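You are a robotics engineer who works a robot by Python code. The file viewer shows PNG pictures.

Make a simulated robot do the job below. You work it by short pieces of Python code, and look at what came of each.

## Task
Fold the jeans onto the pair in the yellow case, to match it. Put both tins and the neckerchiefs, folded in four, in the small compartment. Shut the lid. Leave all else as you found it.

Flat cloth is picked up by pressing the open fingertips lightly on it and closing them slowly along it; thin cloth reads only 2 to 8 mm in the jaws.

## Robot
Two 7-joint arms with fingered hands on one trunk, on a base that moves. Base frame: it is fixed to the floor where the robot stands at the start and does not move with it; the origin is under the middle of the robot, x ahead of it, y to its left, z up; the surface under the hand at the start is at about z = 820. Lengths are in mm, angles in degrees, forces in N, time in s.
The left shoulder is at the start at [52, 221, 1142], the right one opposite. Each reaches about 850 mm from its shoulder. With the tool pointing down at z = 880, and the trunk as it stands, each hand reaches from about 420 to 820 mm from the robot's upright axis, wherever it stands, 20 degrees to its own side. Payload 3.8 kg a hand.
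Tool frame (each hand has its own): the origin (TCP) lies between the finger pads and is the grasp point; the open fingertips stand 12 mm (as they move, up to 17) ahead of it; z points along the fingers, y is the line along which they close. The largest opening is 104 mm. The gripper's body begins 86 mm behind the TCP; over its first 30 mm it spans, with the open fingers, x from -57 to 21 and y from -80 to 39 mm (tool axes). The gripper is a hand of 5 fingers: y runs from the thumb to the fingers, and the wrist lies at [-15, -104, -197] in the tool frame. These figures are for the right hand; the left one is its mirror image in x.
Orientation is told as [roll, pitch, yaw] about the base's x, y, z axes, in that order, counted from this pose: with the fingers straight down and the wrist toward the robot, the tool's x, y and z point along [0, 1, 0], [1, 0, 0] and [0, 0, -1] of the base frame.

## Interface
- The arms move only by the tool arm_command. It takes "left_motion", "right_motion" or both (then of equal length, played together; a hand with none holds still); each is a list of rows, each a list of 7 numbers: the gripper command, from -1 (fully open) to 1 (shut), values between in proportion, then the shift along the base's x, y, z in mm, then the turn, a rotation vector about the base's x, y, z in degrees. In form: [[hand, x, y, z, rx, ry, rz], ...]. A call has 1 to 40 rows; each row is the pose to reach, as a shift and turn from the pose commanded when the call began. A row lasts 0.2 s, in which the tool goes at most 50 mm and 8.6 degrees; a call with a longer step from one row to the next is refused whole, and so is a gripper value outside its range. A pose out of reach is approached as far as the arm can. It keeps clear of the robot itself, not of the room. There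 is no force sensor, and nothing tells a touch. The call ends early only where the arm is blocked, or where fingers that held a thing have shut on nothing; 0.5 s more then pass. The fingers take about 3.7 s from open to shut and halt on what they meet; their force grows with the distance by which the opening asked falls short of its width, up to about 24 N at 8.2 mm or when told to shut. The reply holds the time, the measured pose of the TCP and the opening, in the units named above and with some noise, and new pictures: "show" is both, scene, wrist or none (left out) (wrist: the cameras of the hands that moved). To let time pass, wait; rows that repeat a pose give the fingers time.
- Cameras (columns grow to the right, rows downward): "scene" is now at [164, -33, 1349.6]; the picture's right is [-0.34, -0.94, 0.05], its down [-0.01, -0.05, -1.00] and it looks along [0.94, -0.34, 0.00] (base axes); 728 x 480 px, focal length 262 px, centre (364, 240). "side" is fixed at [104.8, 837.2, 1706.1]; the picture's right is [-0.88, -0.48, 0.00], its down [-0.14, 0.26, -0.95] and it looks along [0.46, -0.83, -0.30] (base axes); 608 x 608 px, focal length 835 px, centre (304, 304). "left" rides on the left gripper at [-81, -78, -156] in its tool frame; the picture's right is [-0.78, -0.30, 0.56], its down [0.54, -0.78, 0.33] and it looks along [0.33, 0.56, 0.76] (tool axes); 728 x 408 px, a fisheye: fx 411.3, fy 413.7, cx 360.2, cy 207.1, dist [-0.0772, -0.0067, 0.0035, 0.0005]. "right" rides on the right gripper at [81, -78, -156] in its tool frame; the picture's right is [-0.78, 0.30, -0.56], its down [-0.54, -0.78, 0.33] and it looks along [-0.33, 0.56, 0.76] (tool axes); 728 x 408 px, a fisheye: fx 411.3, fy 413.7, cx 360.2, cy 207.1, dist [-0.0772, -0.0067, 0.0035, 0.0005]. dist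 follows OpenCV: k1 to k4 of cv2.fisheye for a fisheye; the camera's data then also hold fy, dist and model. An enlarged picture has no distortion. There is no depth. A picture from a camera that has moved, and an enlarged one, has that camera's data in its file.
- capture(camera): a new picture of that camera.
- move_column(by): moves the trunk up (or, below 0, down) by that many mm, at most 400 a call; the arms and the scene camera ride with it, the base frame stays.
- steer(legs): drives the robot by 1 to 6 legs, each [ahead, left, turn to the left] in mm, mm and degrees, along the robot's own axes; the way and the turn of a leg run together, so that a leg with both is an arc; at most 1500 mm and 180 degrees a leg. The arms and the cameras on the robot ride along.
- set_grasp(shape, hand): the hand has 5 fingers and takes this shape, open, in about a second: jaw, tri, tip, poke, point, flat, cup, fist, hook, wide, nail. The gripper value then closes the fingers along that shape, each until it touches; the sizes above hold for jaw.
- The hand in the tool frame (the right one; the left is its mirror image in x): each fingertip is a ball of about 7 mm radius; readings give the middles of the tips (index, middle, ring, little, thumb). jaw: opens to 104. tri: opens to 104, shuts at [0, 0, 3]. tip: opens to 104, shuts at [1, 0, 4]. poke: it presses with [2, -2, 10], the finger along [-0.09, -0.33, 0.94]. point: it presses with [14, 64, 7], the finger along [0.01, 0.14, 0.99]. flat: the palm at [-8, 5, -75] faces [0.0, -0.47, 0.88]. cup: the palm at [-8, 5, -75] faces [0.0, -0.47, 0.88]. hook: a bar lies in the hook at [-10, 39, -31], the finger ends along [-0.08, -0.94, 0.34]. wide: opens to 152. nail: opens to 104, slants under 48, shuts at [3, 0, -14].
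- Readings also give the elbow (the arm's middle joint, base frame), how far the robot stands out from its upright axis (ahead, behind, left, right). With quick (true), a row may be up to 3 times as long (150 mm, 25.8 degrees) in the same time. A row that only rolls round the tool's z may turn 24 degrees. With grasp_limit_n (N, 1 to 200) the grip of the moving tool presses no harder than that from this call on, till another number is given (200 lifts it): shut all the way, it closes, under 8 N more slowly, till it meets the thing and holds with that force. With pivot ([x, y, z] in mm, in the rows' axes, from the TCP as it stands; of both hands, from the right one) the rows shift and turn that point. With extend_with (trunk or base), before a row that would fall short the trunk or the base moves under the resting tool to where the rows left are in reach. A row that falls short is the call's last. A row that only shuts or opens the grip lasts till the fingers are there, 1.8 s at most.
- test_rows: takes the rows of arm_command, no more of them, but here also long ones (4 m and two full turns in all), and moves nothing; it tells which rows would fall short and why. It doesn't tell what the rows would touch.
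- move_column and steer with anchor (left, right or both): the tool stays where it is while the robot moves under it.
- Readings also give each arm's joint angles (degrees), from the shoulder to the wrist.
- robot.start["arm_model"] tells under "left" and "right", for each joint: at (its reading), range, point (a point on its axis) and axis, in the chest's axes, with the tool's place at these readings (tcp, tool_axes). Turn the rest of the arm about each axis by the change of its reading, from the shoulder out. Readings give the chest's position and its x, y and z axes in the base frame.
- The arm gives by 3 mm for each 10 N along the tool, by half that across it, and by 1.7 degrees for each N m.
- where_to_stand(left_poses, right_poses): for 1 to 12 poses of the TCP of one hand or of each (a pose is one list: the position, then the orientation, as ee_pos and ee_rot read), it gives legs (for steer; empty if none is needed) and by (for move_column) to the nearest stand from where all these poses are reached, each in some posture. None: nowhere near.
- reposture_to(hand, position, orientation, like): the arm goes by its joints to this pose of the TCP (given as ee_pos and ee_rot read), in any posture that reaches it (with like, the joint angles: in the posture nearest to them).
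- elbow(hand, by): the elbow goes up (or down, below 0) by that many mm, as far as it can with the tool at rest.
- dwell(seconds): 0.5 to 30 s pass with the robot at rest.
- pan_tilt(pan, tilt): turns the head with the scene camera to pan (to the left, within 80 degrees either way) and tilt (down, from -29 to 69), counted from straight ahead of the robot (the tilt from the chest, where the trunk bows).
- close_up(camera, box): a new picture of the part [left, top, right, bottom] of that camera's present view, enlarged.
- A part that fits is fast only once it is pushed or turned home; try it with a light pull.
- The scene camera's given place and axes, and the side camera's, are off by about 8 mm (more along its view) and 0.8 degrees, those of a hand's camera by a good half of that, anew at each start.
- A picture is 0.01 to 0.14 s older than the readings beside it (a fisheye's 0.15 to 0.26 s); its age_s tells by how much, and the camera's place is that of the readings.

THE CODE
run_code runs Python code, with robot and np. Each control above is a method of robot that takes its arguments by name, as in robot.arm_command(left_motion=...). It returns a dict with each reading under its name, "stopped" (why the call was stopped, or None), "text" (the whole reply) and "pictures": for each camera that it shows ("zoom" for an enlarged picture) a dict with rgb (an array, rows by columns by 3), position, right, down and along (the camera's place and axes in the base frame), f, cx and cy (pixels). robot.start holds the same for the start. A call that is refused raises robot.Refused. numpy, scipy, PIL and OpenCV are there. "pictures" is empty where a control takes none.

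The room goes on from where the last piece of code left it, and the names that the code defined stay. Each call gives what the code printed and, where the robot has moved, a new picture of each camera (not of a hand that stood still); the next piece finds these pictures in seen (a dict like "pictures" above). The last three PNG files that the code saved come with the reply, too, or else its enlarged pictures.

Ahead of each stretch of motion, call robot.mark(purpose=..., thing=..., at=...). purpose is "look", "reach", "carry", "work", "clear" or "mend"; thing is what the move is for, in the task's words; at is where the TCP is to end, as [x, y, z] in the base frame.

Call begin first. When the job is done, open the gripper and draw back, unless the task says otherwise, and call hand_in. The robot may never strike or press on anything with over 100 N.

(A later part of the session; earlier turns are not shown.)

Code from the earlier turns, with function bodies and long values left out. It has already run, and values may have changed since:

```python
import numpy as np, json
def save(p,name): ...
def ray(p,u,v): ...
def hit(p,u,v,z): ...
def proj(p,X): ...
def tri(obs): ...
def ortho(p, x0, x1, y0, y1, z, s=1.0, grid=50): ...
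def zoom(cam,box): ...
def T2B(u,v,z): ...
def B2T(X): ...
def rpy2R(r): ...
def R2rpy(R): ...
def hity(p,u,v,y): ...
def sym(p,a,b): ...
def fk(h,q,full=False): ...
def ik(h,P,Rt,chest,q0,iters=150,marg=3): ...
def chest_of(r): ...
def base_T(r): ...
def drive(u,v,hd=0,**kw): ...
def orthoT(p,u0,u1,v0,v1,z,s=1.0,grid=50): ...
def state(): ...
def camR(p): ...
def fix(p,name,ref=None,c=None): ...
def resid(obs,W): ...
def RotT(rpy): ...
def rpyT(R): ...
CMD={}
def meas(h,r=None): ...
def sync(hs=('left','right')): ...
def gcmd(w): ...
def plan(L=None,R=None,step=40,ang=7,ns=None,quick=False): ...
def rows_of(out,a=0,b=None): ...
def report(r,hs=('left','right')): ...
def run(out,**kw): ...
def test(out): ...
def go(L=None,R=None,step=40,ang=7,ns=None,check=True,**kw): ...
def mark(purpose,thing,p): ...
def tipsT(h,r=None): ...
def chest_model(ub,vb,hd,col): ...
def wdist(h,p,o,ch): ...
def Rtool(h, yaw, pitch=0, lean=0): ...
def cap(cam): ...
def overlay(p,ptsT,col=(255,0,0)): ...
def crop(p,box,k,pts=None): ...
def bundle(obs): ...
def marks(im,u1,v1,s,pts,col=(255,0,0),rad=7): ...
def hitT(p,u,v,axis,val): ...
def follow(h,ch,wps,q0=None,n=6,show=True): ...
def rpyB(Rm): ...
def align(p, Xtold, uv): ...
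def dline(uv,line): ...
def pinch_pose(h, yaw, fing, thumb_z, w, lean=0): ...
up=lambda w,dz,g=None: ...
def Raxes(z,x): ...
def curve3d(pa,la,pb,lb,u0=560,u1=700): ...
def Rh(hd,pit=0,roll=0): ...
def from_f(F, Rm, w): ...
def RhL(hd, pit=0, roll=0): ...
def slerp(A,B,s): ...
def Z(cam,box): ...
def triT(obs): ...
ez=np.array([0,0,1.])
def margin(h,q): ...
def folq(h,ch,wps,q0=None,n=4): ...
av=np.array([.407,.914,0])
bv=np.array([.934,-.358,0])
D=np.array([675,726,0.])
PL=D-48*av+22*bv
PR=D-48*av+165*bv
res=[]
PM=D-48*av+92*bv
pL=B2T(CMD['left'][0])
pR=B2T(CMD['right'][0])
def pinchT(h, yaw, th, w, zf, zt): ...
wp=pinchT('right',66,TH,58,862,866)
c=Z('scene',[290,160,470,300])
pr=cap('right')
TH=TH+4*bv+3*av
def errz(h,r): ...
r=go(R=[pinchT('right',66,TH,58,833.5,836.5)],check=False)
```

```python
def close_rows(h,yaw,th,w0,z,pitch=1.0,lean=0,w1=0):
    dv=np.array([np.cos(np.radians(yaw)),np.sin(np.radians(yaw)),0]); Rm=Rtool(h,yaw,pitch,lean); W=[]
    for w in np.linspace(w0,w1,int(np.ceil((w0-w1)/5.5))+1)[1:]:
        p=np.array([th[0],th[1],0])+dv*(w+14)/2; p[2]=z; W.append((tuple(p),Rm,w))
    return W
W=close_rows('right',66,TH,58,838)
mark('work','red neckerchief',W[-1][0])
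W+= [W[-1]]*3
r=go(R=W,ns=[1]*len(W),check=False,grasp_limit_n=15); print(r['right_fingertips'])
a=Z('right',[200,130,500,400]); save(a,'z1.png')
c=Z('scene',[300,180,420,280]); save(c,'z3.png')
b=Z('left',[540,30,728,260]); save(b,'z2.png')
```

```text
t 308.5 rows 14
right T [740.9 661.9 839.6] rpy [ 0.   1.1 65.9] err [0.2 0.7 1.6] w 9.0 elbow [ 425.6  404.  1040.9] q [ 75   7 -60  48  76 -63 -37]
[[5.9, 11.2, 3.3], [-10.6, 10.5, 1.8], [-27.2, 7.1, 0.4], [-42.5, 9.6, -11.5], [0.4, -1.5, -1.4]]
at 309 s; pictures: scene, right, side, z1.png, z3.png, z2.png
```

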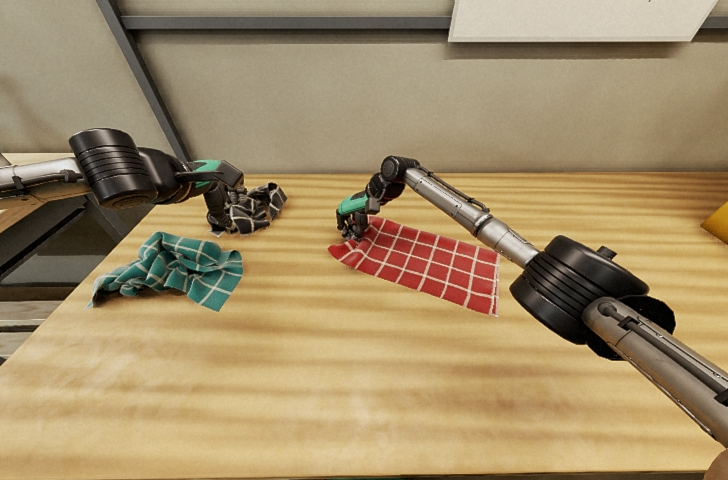

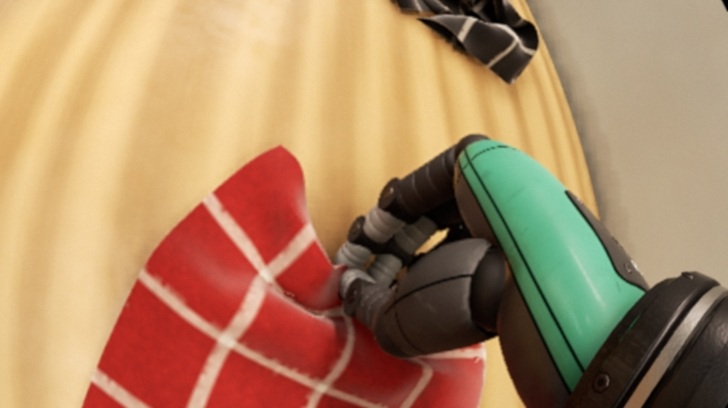

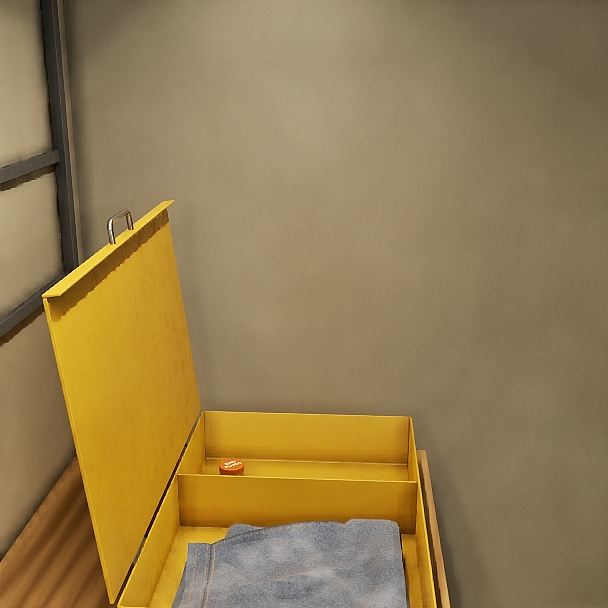

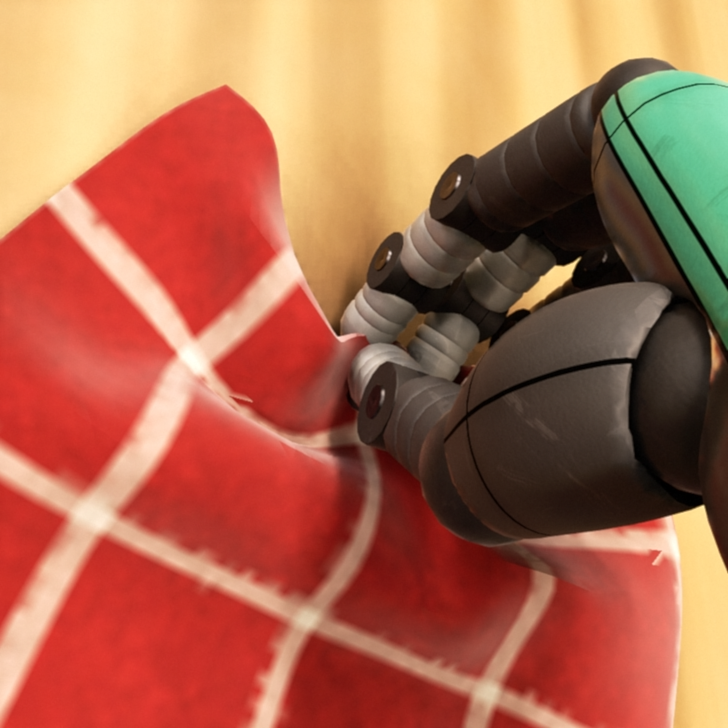

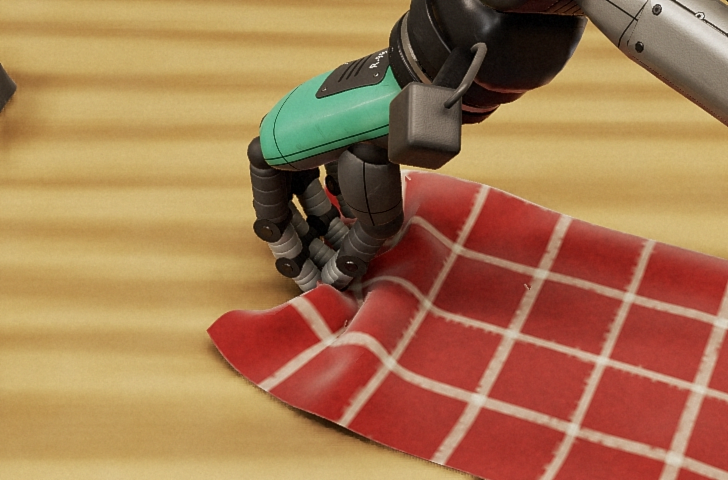

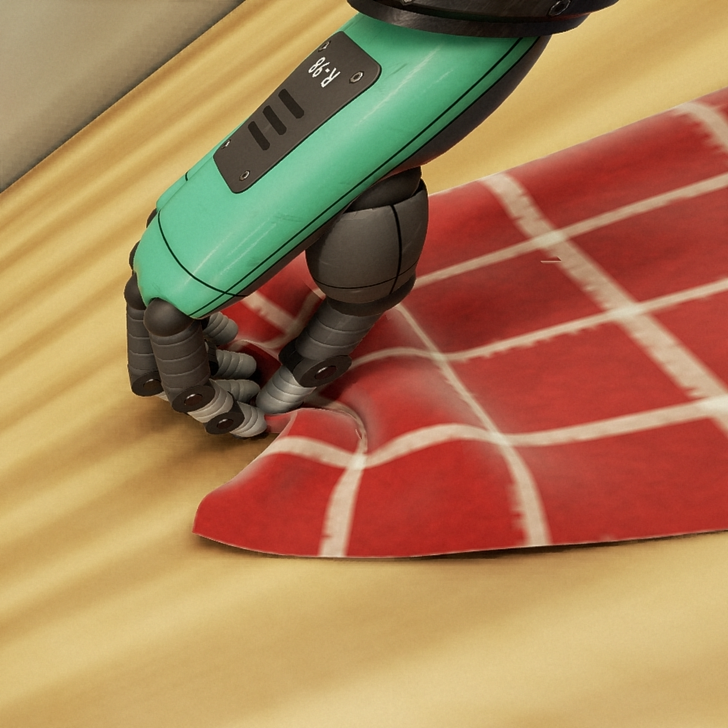

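```python
p=B2T(CMD['right'][0])
r=go(R=[(tuple(p+ez*30+av*8),None,0)],step=8,check=False); print(r['right_fingertips'])
a=Z('right',[200,130,500,400]); save(a,'z1.png')
c=Z('scene',[300,180,420,280]); save(c,'z3.png')
b=Z('left',[540,30,728,260]); save(b,'z2.png')
```

```text
t 310.0 rows 4
right T [743.7 668.8 868.1] rpy [ 0.   1.2 66. ] err [-0.2  0.3  0.1] w 4.0 elbow [ 430.1  408.6 1054. ] q [ 78   6 -59  48  76 -65 -36]
[[6.6, 10.0, 4.0], [-11.1, 7.1, 2.7], [-27.5, 4.2, 0.1], [-43.4, 5.5, -12.1], [0.8, -1.5, -0.7]]
at 310 s; pictures: scene, right, side, z1.png, z3.png, z2.png
```

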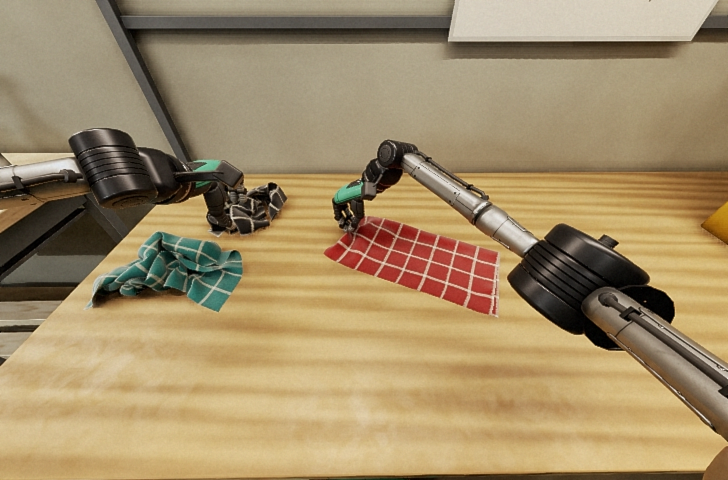

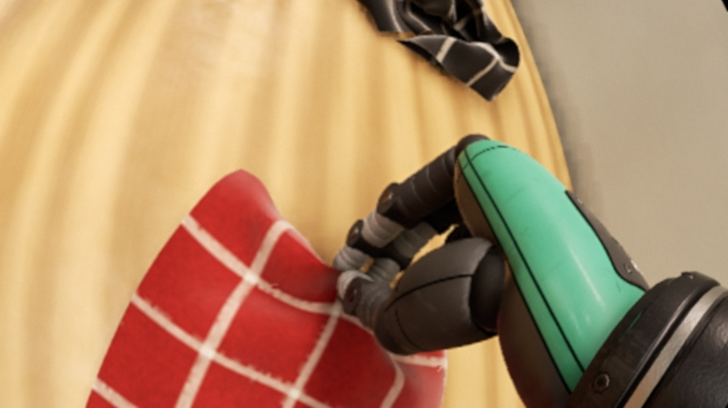

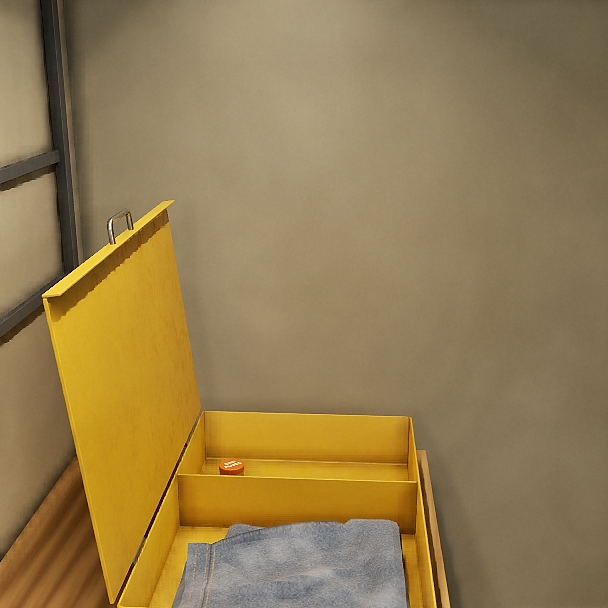

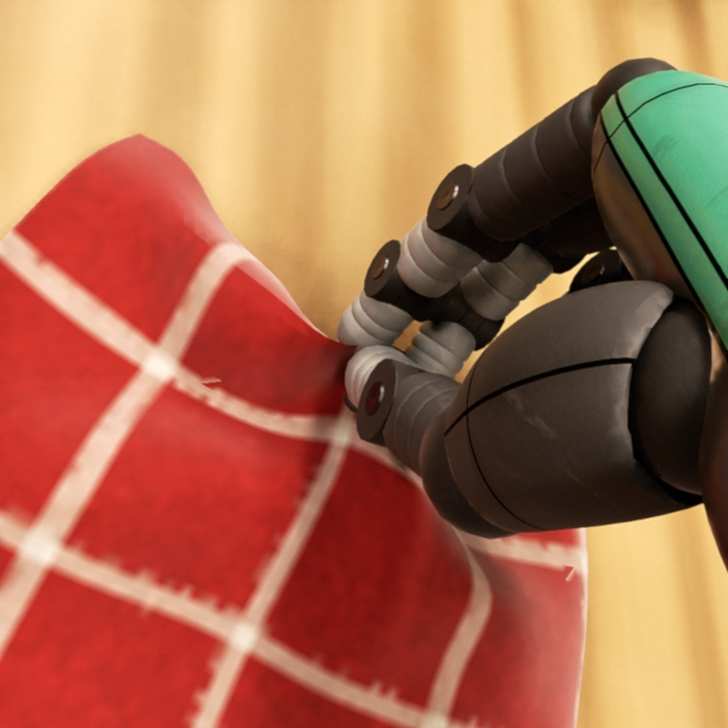

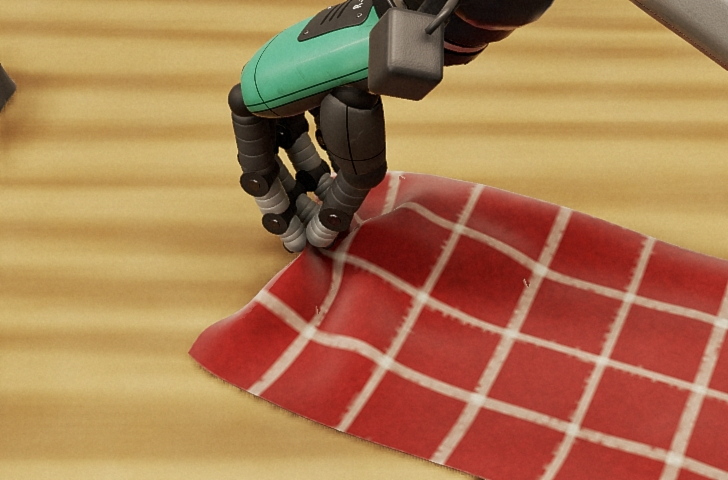

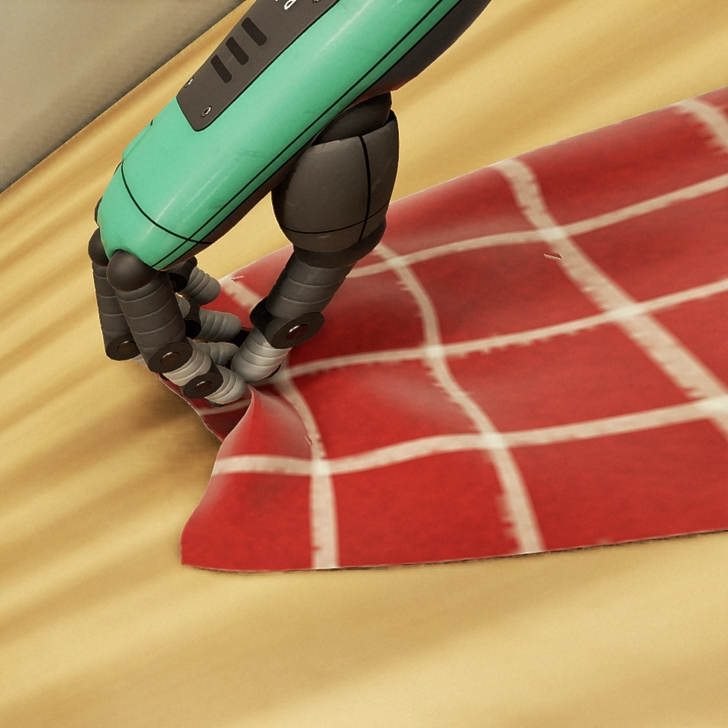

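```python
for uv in [(160,375),(200,413),(222,441),(182,565),(215,466),(222,280)]: print(uv,B2T(hit(b,*uv,823)).round())
b2=Z('left',[585,110,665,190]); save(b2,'z2.png')
c=Z('scene',[325,205,375,250]); save(c,'z3.png')
```

```text
(160, 375) [797. 674. 823.]
(200, 413) [760. 679. 823.]
(222, 441) [739. 684. 823.]
(182, 565) [690. 736. 823.]
(215, 466) [728. 695. 823.]
(222, 280) [835. 615. 823.]
at 310 s; pictures: z2.png, z3.png
```

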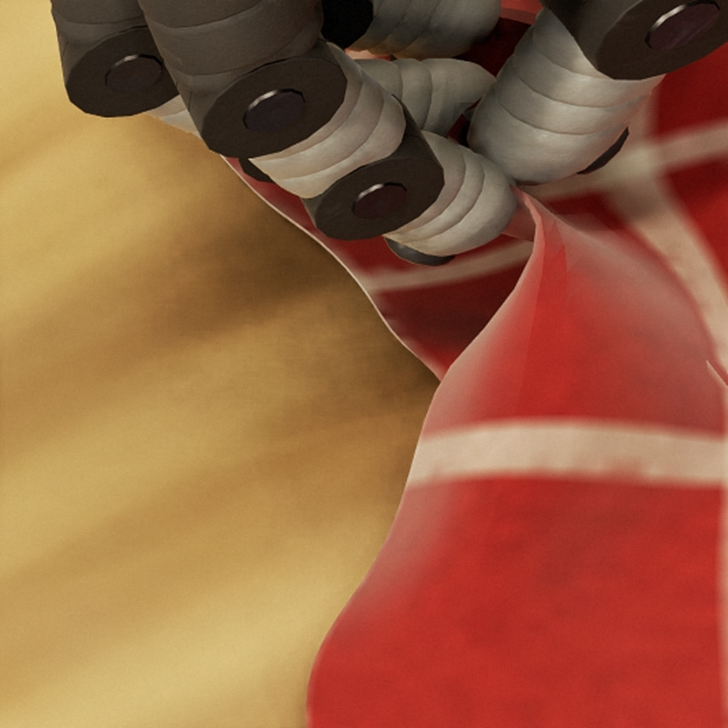

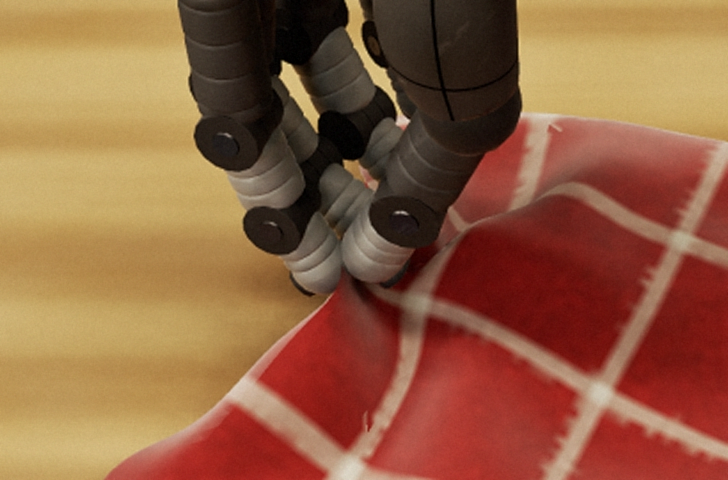

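```python
TH=np.array([757,698,0.])-84*av
wp=pinchT('right',66,TH,84,868,868)
mark('mend','red neckerchief',wp[0])
p=B2T(CMD['right'][0])
r=go(R=[(tuple(p+av*12-ez*8),None,0),(tuple(p+av*12-ez*6),None,24),wp],ns=[2,3,8],check=False)
c=Z('scene',[300,180,420,280]); save(c,'z3.png')
b=Z('left',[540,30,728,260]); save(b,'z2.png')
pr=cap('right'); save(marks(orthoT(pr,600,900,550,850,828,2,50),900,850,2,tipsT('right')),'o.png')
```

```text
t 314.0 rows 13
right T [743.  666.9 871.6] rpy [ 0.   0.1 66. ] err [ 0.2  0.9 -0. ] w 82.2 elbow [ 429.2  402.4 1050.9] q [ 77   8 -58  50  76 -65 -35]
at 314 s; pictures: scene, right, side, z3.png, z2.png, o.png
```

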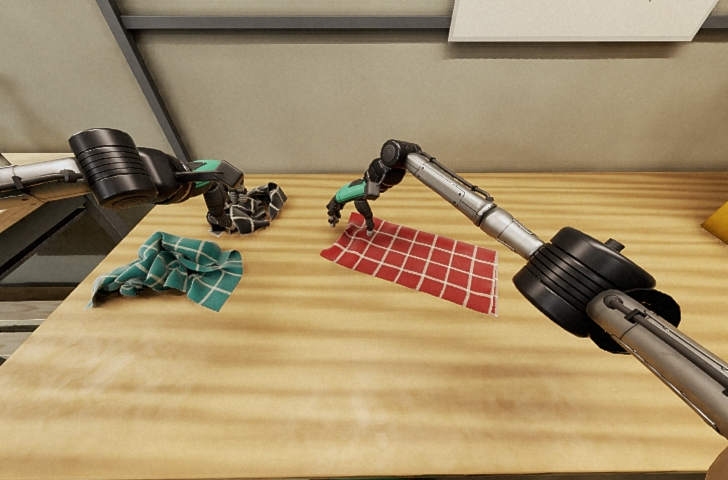

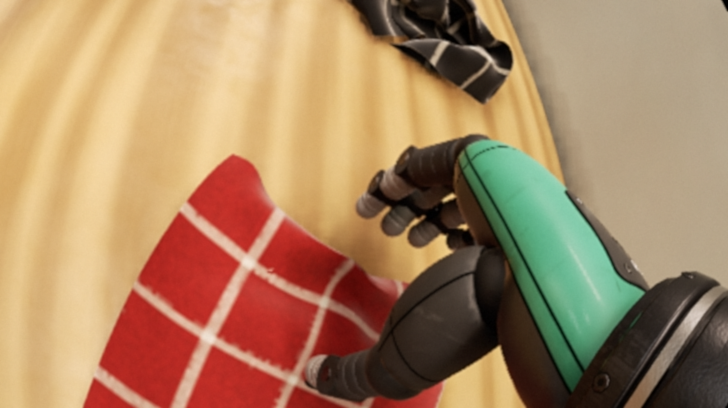

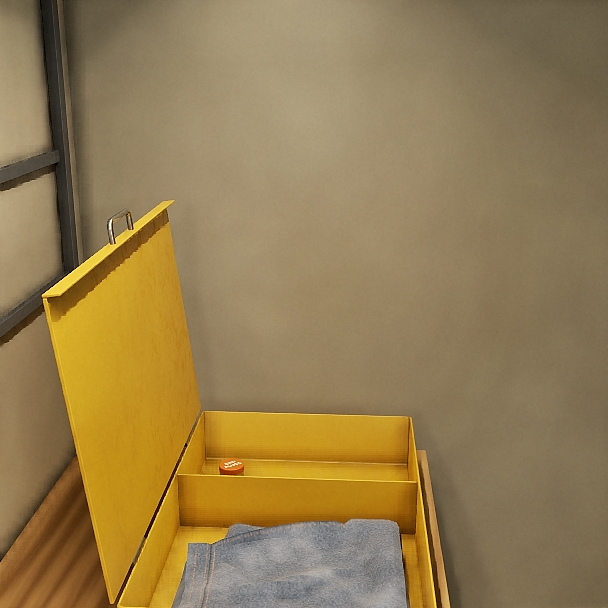

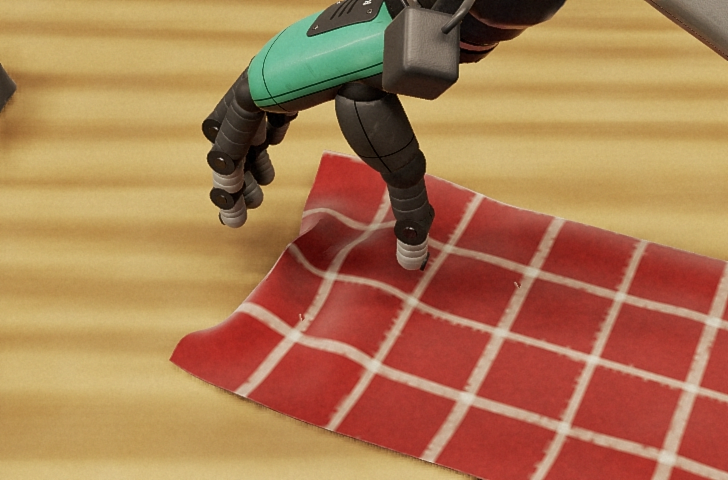

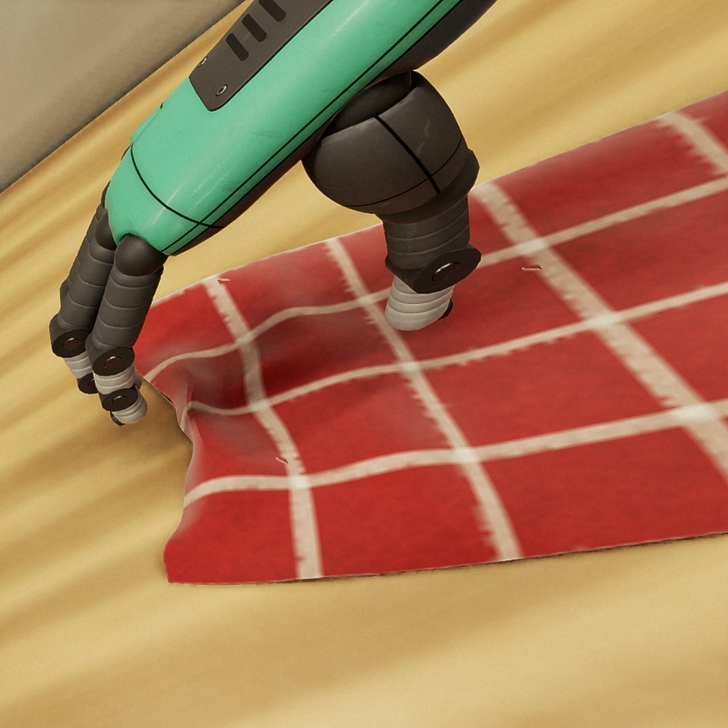

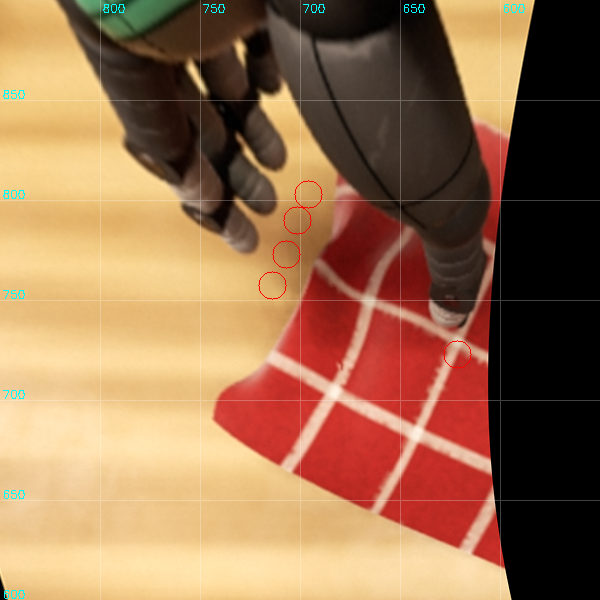

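```python
TH=TH+8*av+2*bv
r=go(R=[pinchT('right',66,TH,80,840,840),pinchT('right',66,TH,80,833,833.3)],step=8,ns=[4,2],check=False); print(r['right_fingertips']); print(tipsT('right').round(1))
b=Z('left',[540,30,728,260]); save(b,'z2.png')
```

```text
t 315.4 rows 6
right T [747.2 672.3 839.7] rpy [-0.2 -0.3 66. ] err [0.2 1.5 3. ] w 78.4 elbow [ 426.1  417.  1043. ] q [ 75   5 -58  44  76 -62 -40]
[[5.5, 46.7, 3.9], [-11.0, 46.0, 3.8], [-28.1, 47.9, 0.3], [-43.0, 48.1, -15.1], [0.2, -47.1, 3.0]]
[[761.2 717.2 836. ]
 [776.  709.9 836.2]
 [792.4 704.6 839.7]
 [806.  698.7 855.2]
 [727.9 629.4 836.5]]
at 316 s; pictures: scene, right, side, z2.png
```

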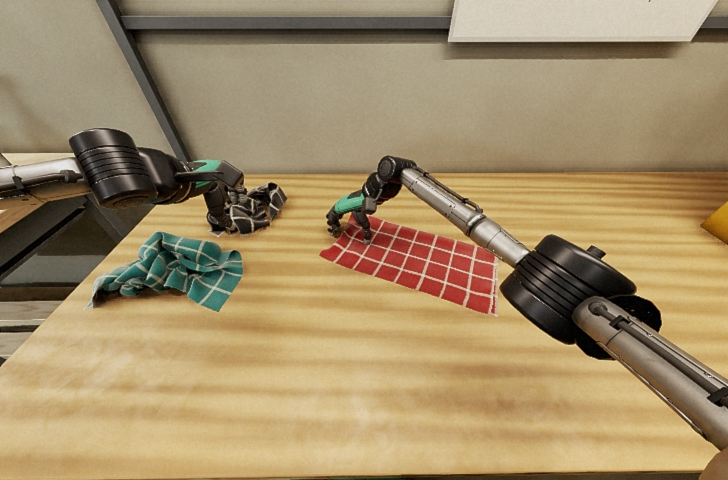

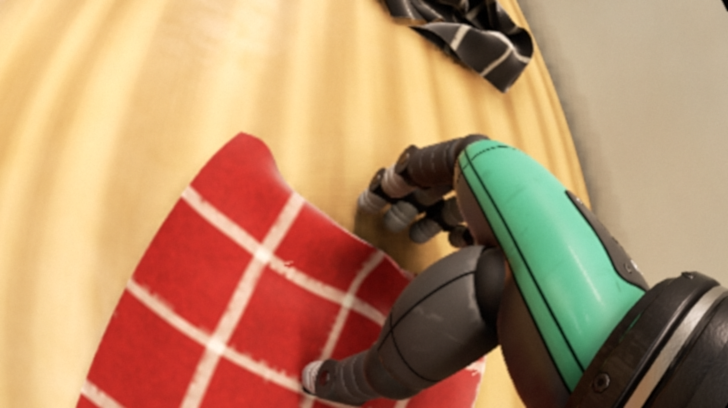

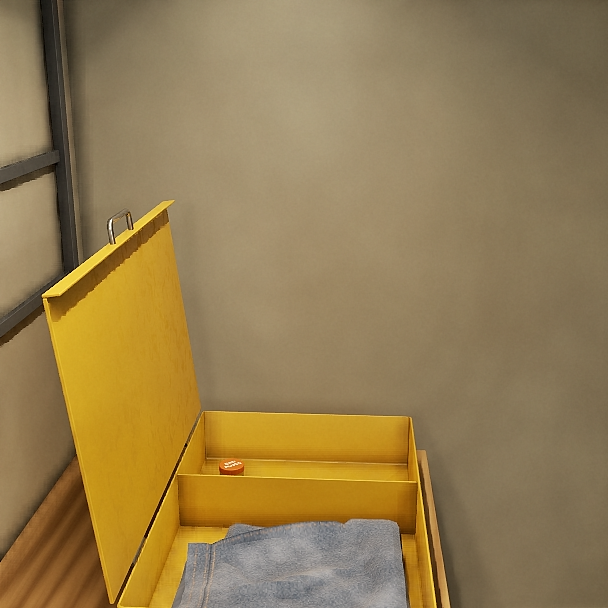

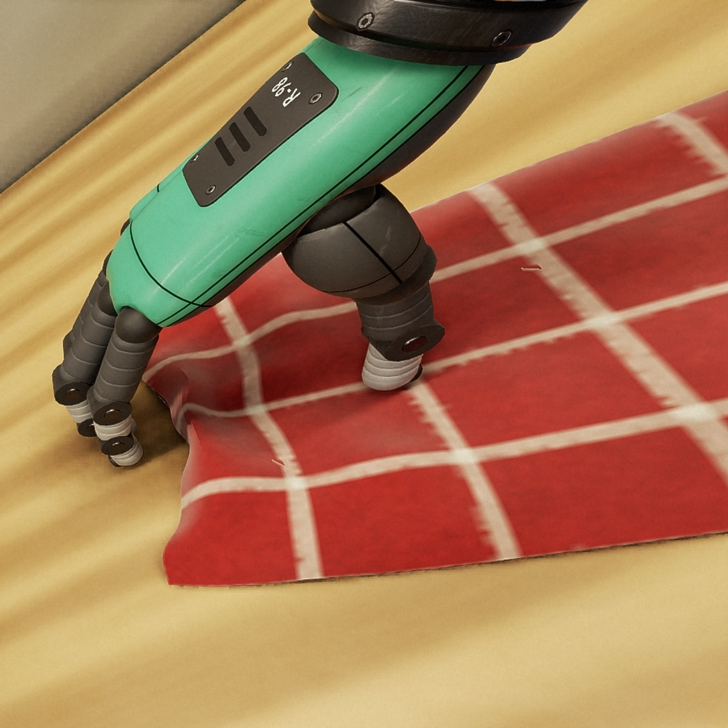

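```python
r=go(R=[pinchT('right',66,TH,80,833.3,829.5)],ns=[2],check=False); print(r['right_fingertips']); print(tipsT('right').round(1))
b=Z('left',[560,90,680,190]); save(b,'z2.png')
```

```text
t 316.5 rows 2
right T [746.9 672.9 840. ] rpy [-0.3 -1.7 66.1] err [-0.1  2.2  5. ] w 78.7 elbow [ 425.1  411.8 1037.9] q [ 74   6 -58  46  76 -61 -40]
[[5.5, 46.7, 3.9], [-11.0, 46.0, 3.8], [-28.1, 47.9, 0.3], [-43.0, 48.1, -15.1], [0.0, -49.1, 3.1]]
[[760.9 717.9 837.5]
 [775.7 710.5 837.6]
 [792.  705.3 841.3]
 [805.5 699.  856.7]
 [727.1 628.1 835.4]]
at 316 s; pictures: scene, side, z2.png
```

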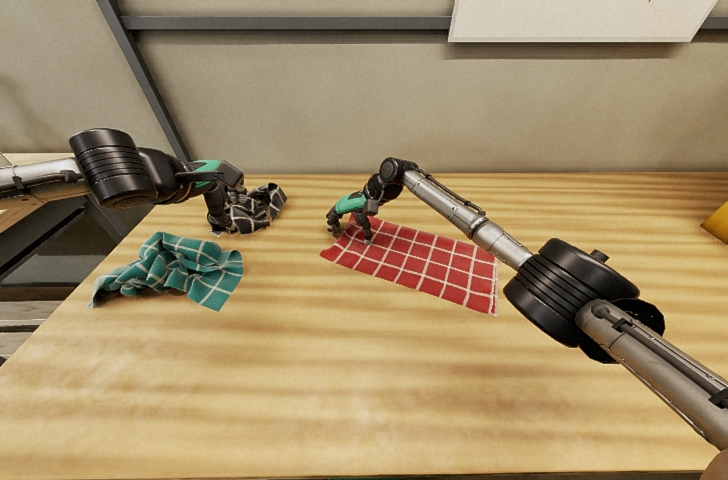

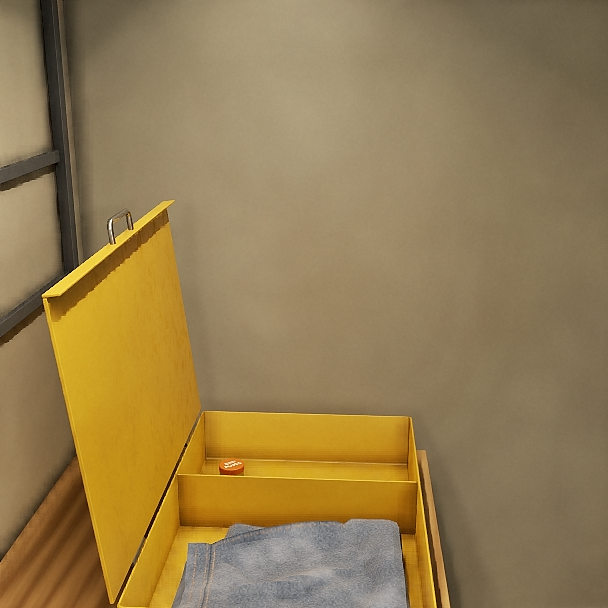

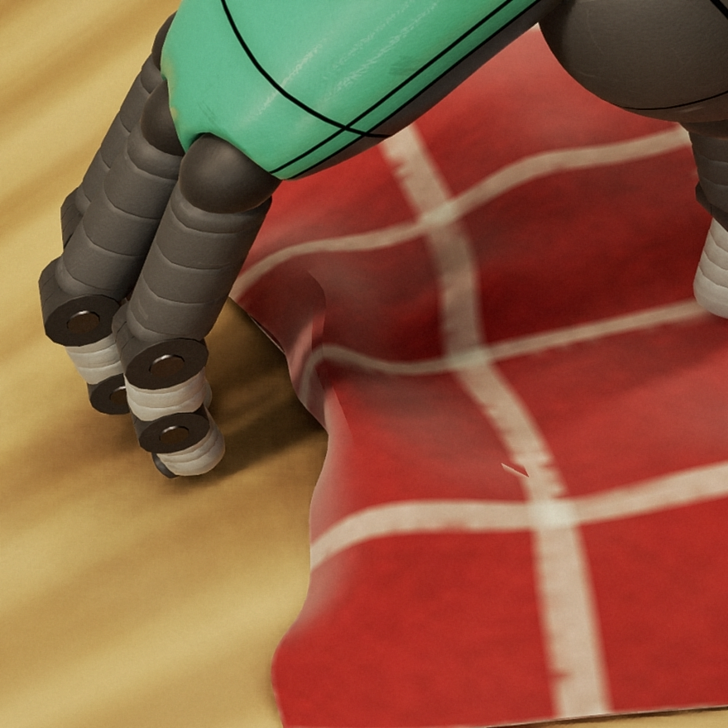

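```python
def close2(h,yaw,th,w0,w1,z,dz=2.0,cap_=4,lean=0):
    dv=np.array([np.cos(np.radians(yaw)),np.sin(np.radians(yaw)),0]); W=[]
    for w in np.linspace(w0,w1,int(np.ceil((w0-w1)/5.5))+1)[1:]:
        pit=-min(cap_,np.degrees(np.arcsin(dz/(w+14))))
        p=np.array([th[0],th[1],0])+dv*(w+14)/2; p[2]=z; W.append((tuple(p),Rtool(h,yaw,pit,lean),w))
    return W
W=close2('right',66,TH,80,28,835.5)
r=go(R=W,ns=[1]*len(W),check=False); print(r['right_fingertips']); print(tipsT('right').round(1))
b=Z('left',[580,70,728,210]); save(b,'z2.png')
c=Z('scene',[310,195,400,265]); save(c,'z3.png')
```

```text
t 319.0 rows 10
right T [736.4 647.4 840.7] rpy [-0.1 -2.4 66.1] err [-0.1  0.4  5.2] w 32.5 elbow [ 417.5  377.1 1028.9] q [ 72  13 -58  55  78 -61 -38]
[[5.6, 21.2, 4.0], [-11.1, 21.5, 4.1], [-27.0, 21.3, 0.1], [-42.5, 42.7, -11.8], [-0.1, -24.1, 3.1]]
[[740.  669.2 837.6]
 [755.3 662.7 837.5]
 [769.7 656.  841.5]
 [792.3 668.8 854.4]
 [726.8 625.5 836.6]]
at 319 s; pictures: scene, right, side, z2.png, z3.png
```

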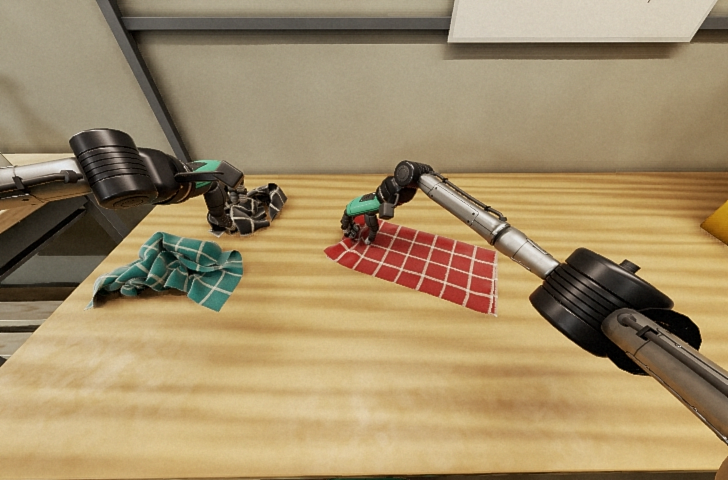

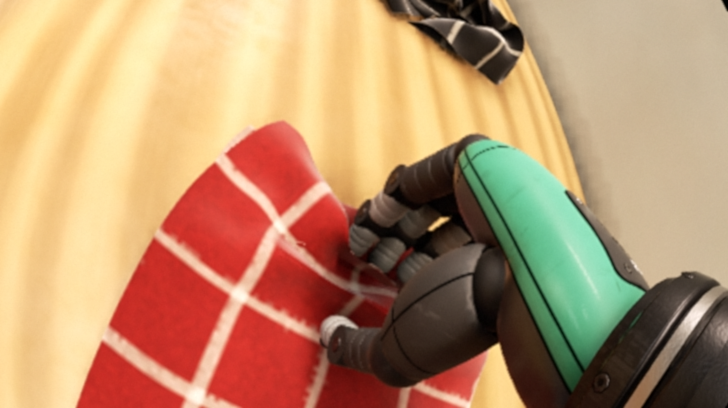

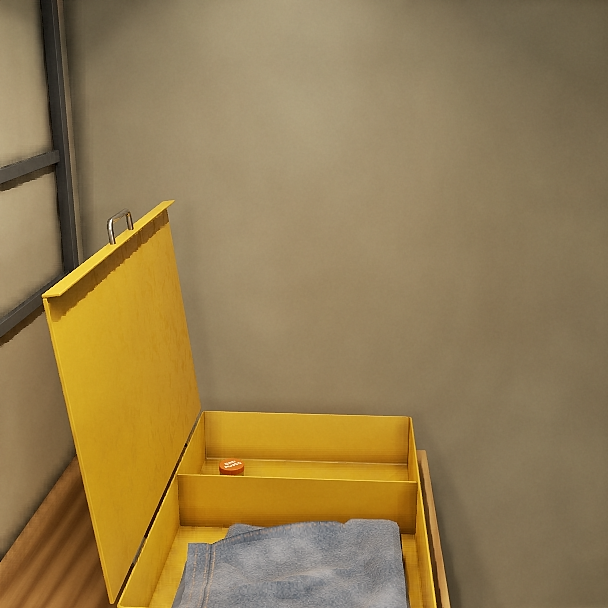

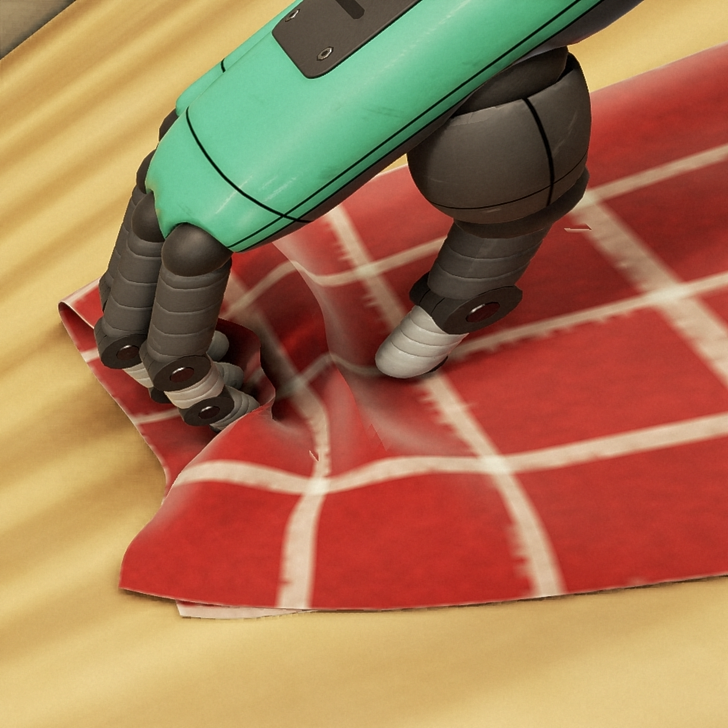

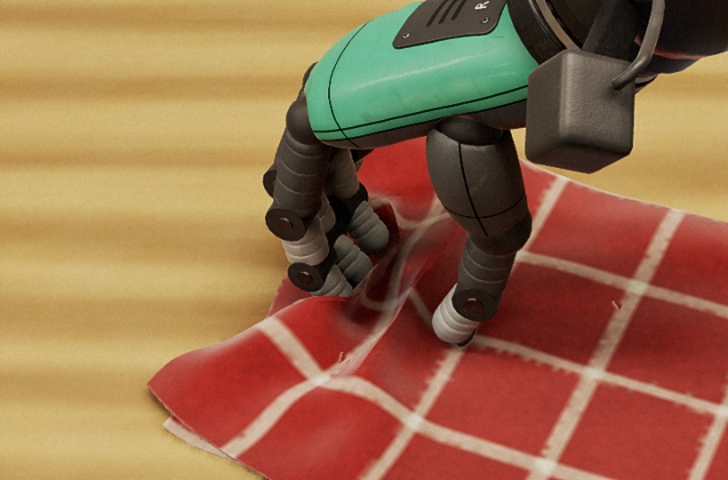

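```python
for uv in [(60,303),(85,358),(135,420),(165,470),(163,497),(180,617),(120,590)]: print(uv,B2T(hit(b,*uv,822)).round())
a=Z('right',[280,170,460,350]); save(a,'z1.png')
```

```text
(60, 303) [849. 663. 822.]
(85, 358) [808. 677. 822.]
(135, 420) [763. 686. 822.]
(165, 470) [735. 694. 822.]
(163, 497) [724. 702. 822.]
(180, 617) [678. 729. 822.]
(120, 590) [698. 736. 822.]
at 319 s; pictures: z1.png
```

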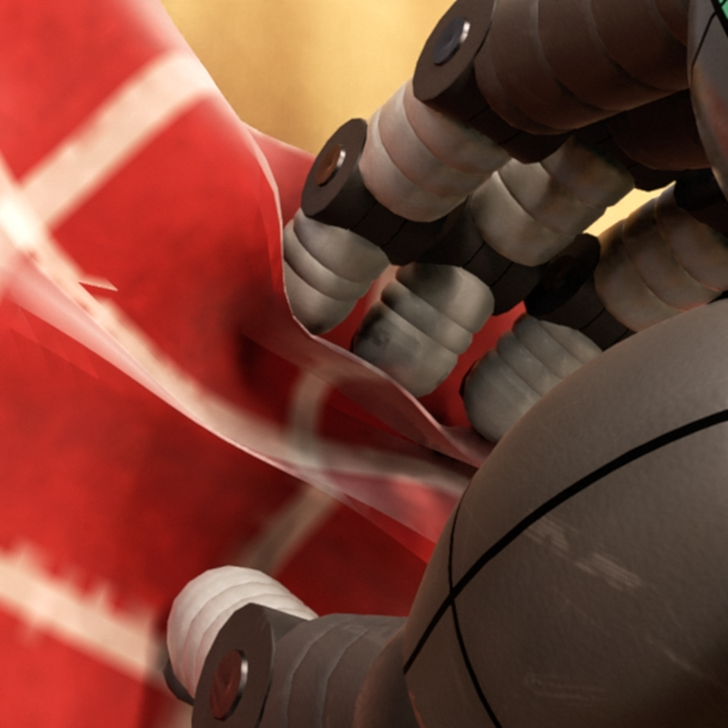

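```python
def at_thumb(h,yaw,th,w,z,pit,lean=0):
    dv=np.array([np.cos(np.radians(yaw)),np.sin(np.radians(yaw)),0]); p=np.array([th[0],th[1],0])+dv*(w+14)/2; p[2]=z
    return (tuple(p),Rtool(h,yaw,pit,lean),w)
W=[at_thumb('right',66,TH,w,838,-4) for w in (33,38,43,48)]+[at_thumb('right',66,TH,48,834.5,-0.3)]*2
W+=[at_thumb('right',66,TH,w,834.5,-0.3) for w in (43,38,33,28,23)]
r=go(R=W,ns=[1]*len(W),check=False); print(r['right_fingertips']); print(tipsT('right').round(1))
b=Z('left',[580,70,728,210]); save(b,'z2.png')
a=Z('right',[280,170,460,350]); save(a,'z1.png')
```

```text
t 321.8 rows 11
right T [736.4 647.3 838.1] rpy [ 0.  -0.7 66.2] err [0.9 2.6 3.6] w 22.6 elbow [ 420.1  382.4 1031.2] q [ 73  12 -59  53  77 -62 -38]
[[5.8, 10.0, 1.6], [-10.8, 15.5, 2.0], [-26.6, 15.2, 1.8], [-42.6, 16.0, -12.0], [1.1, -6.7, -0.4]]
[[735.1 658.9 836.6]
 [752.5 657.2 836.3]
 [766.9 650.5 836.5]
 [781.7 644.7 850.3]
 [732.7 641.7 838.4]]
at 323 s; pictures: scene, right, side, z2.png, z1.png
```

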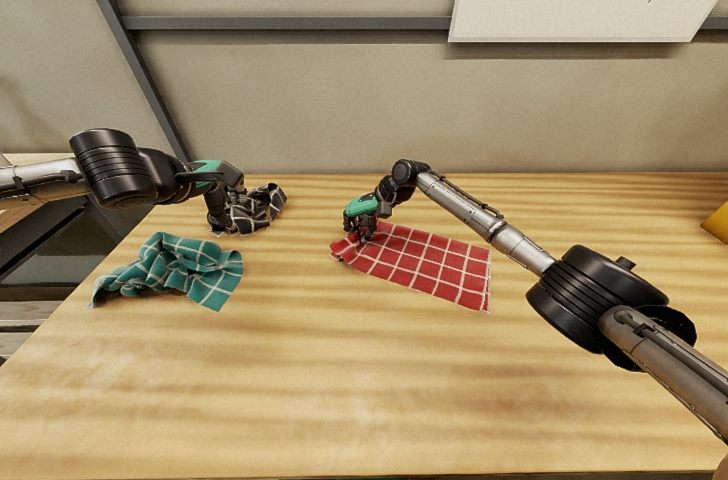

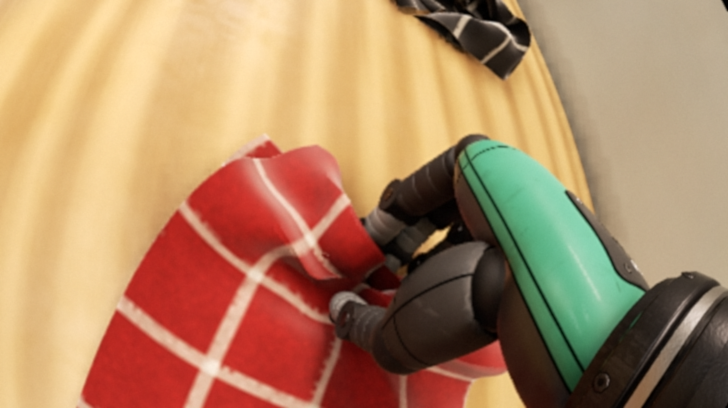

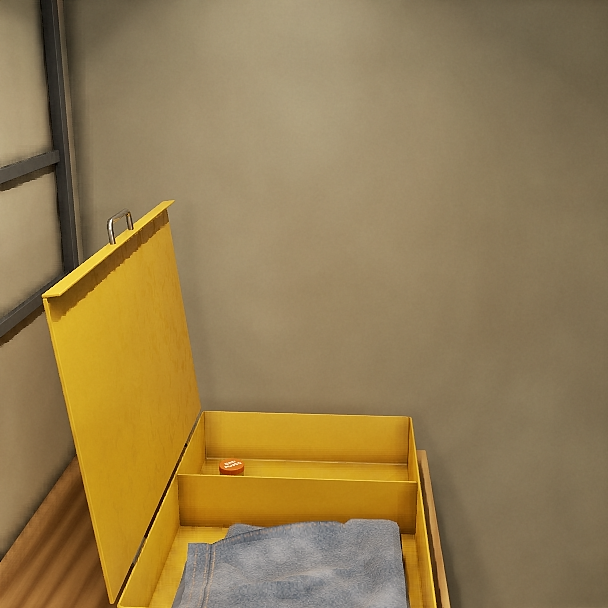

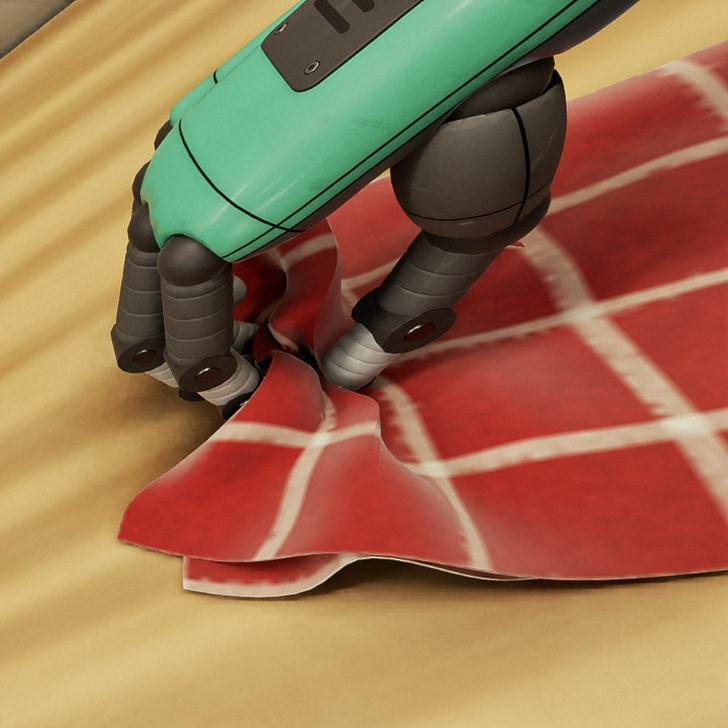

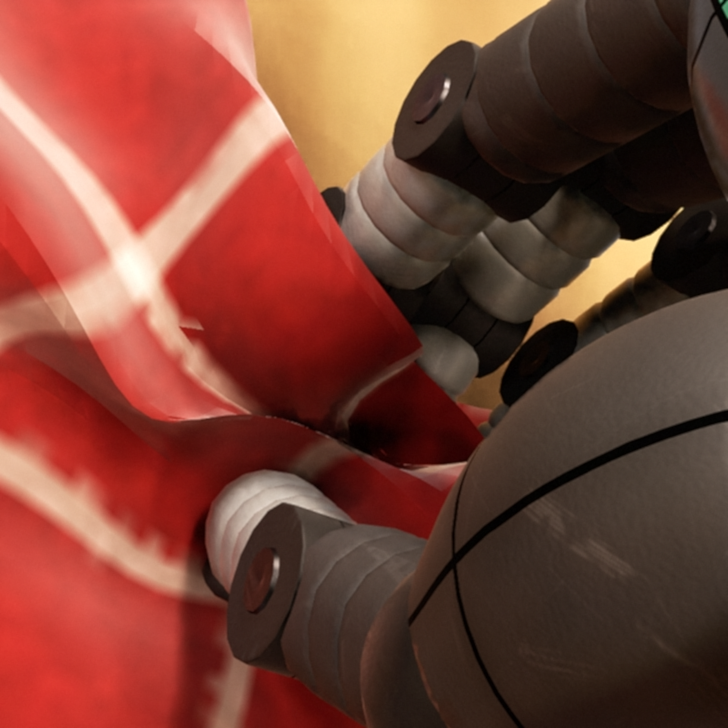

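```python
p=B2T(CMD['right'][0]); p[2]=836
W=[(tuple(p),None,w) for w in (17,11,5,0,0,0)]
r=go(R=W,ns=[1]*len(W),check=False,grasp_limit_n=15); print(r['right_fingertips'])
r=go(R=[(tuple(p+ez*60-av*10),None,0)],step=12,check=False); print(r['right_fingertips'])
b=Z('left',[540,30,728,260]); save(b,'z2.png')
c=Z('scene',[300,170,420,280]); save(c,'z3.png')
```

```text
t 324.5 rows 6
right T [735.6 645.8 839.1] rpy [ 0.1 -0.6 66.1] err [0.1 1.1 3.1] w 7.1 elbow [ 419.6  381.5 1031.8] q [ 73  12 -59  54  77 -62 -37]
[[4.6, 9.5, 2.6], [-11.2, 7.5, 2.9], [-28.1, 5.7, 1.5], [-42.8, 6.4, -12.1], [-0.1, -6.8, 1.1]]
t 326.3 rows 6
right T [732.2 635.7 895.5] rpy [ 0.1 -0.4 66.1] err [ 0.8  0.2 -0.5] w 2.5 elbow [ 423.5  364.2 1048.9] q [ 76  15 -57  60  77 -68 -33]
[[6.0, 8.2, 4.5], [-10.6, 6.3, 3.7], [-28.3, 2.8, 1.2], [-42.3, 4.7, -11.7], [1.3, -6.9, 1.6]]
at 326 s; pictures: scene, right, side, z2.png, z3.png
```

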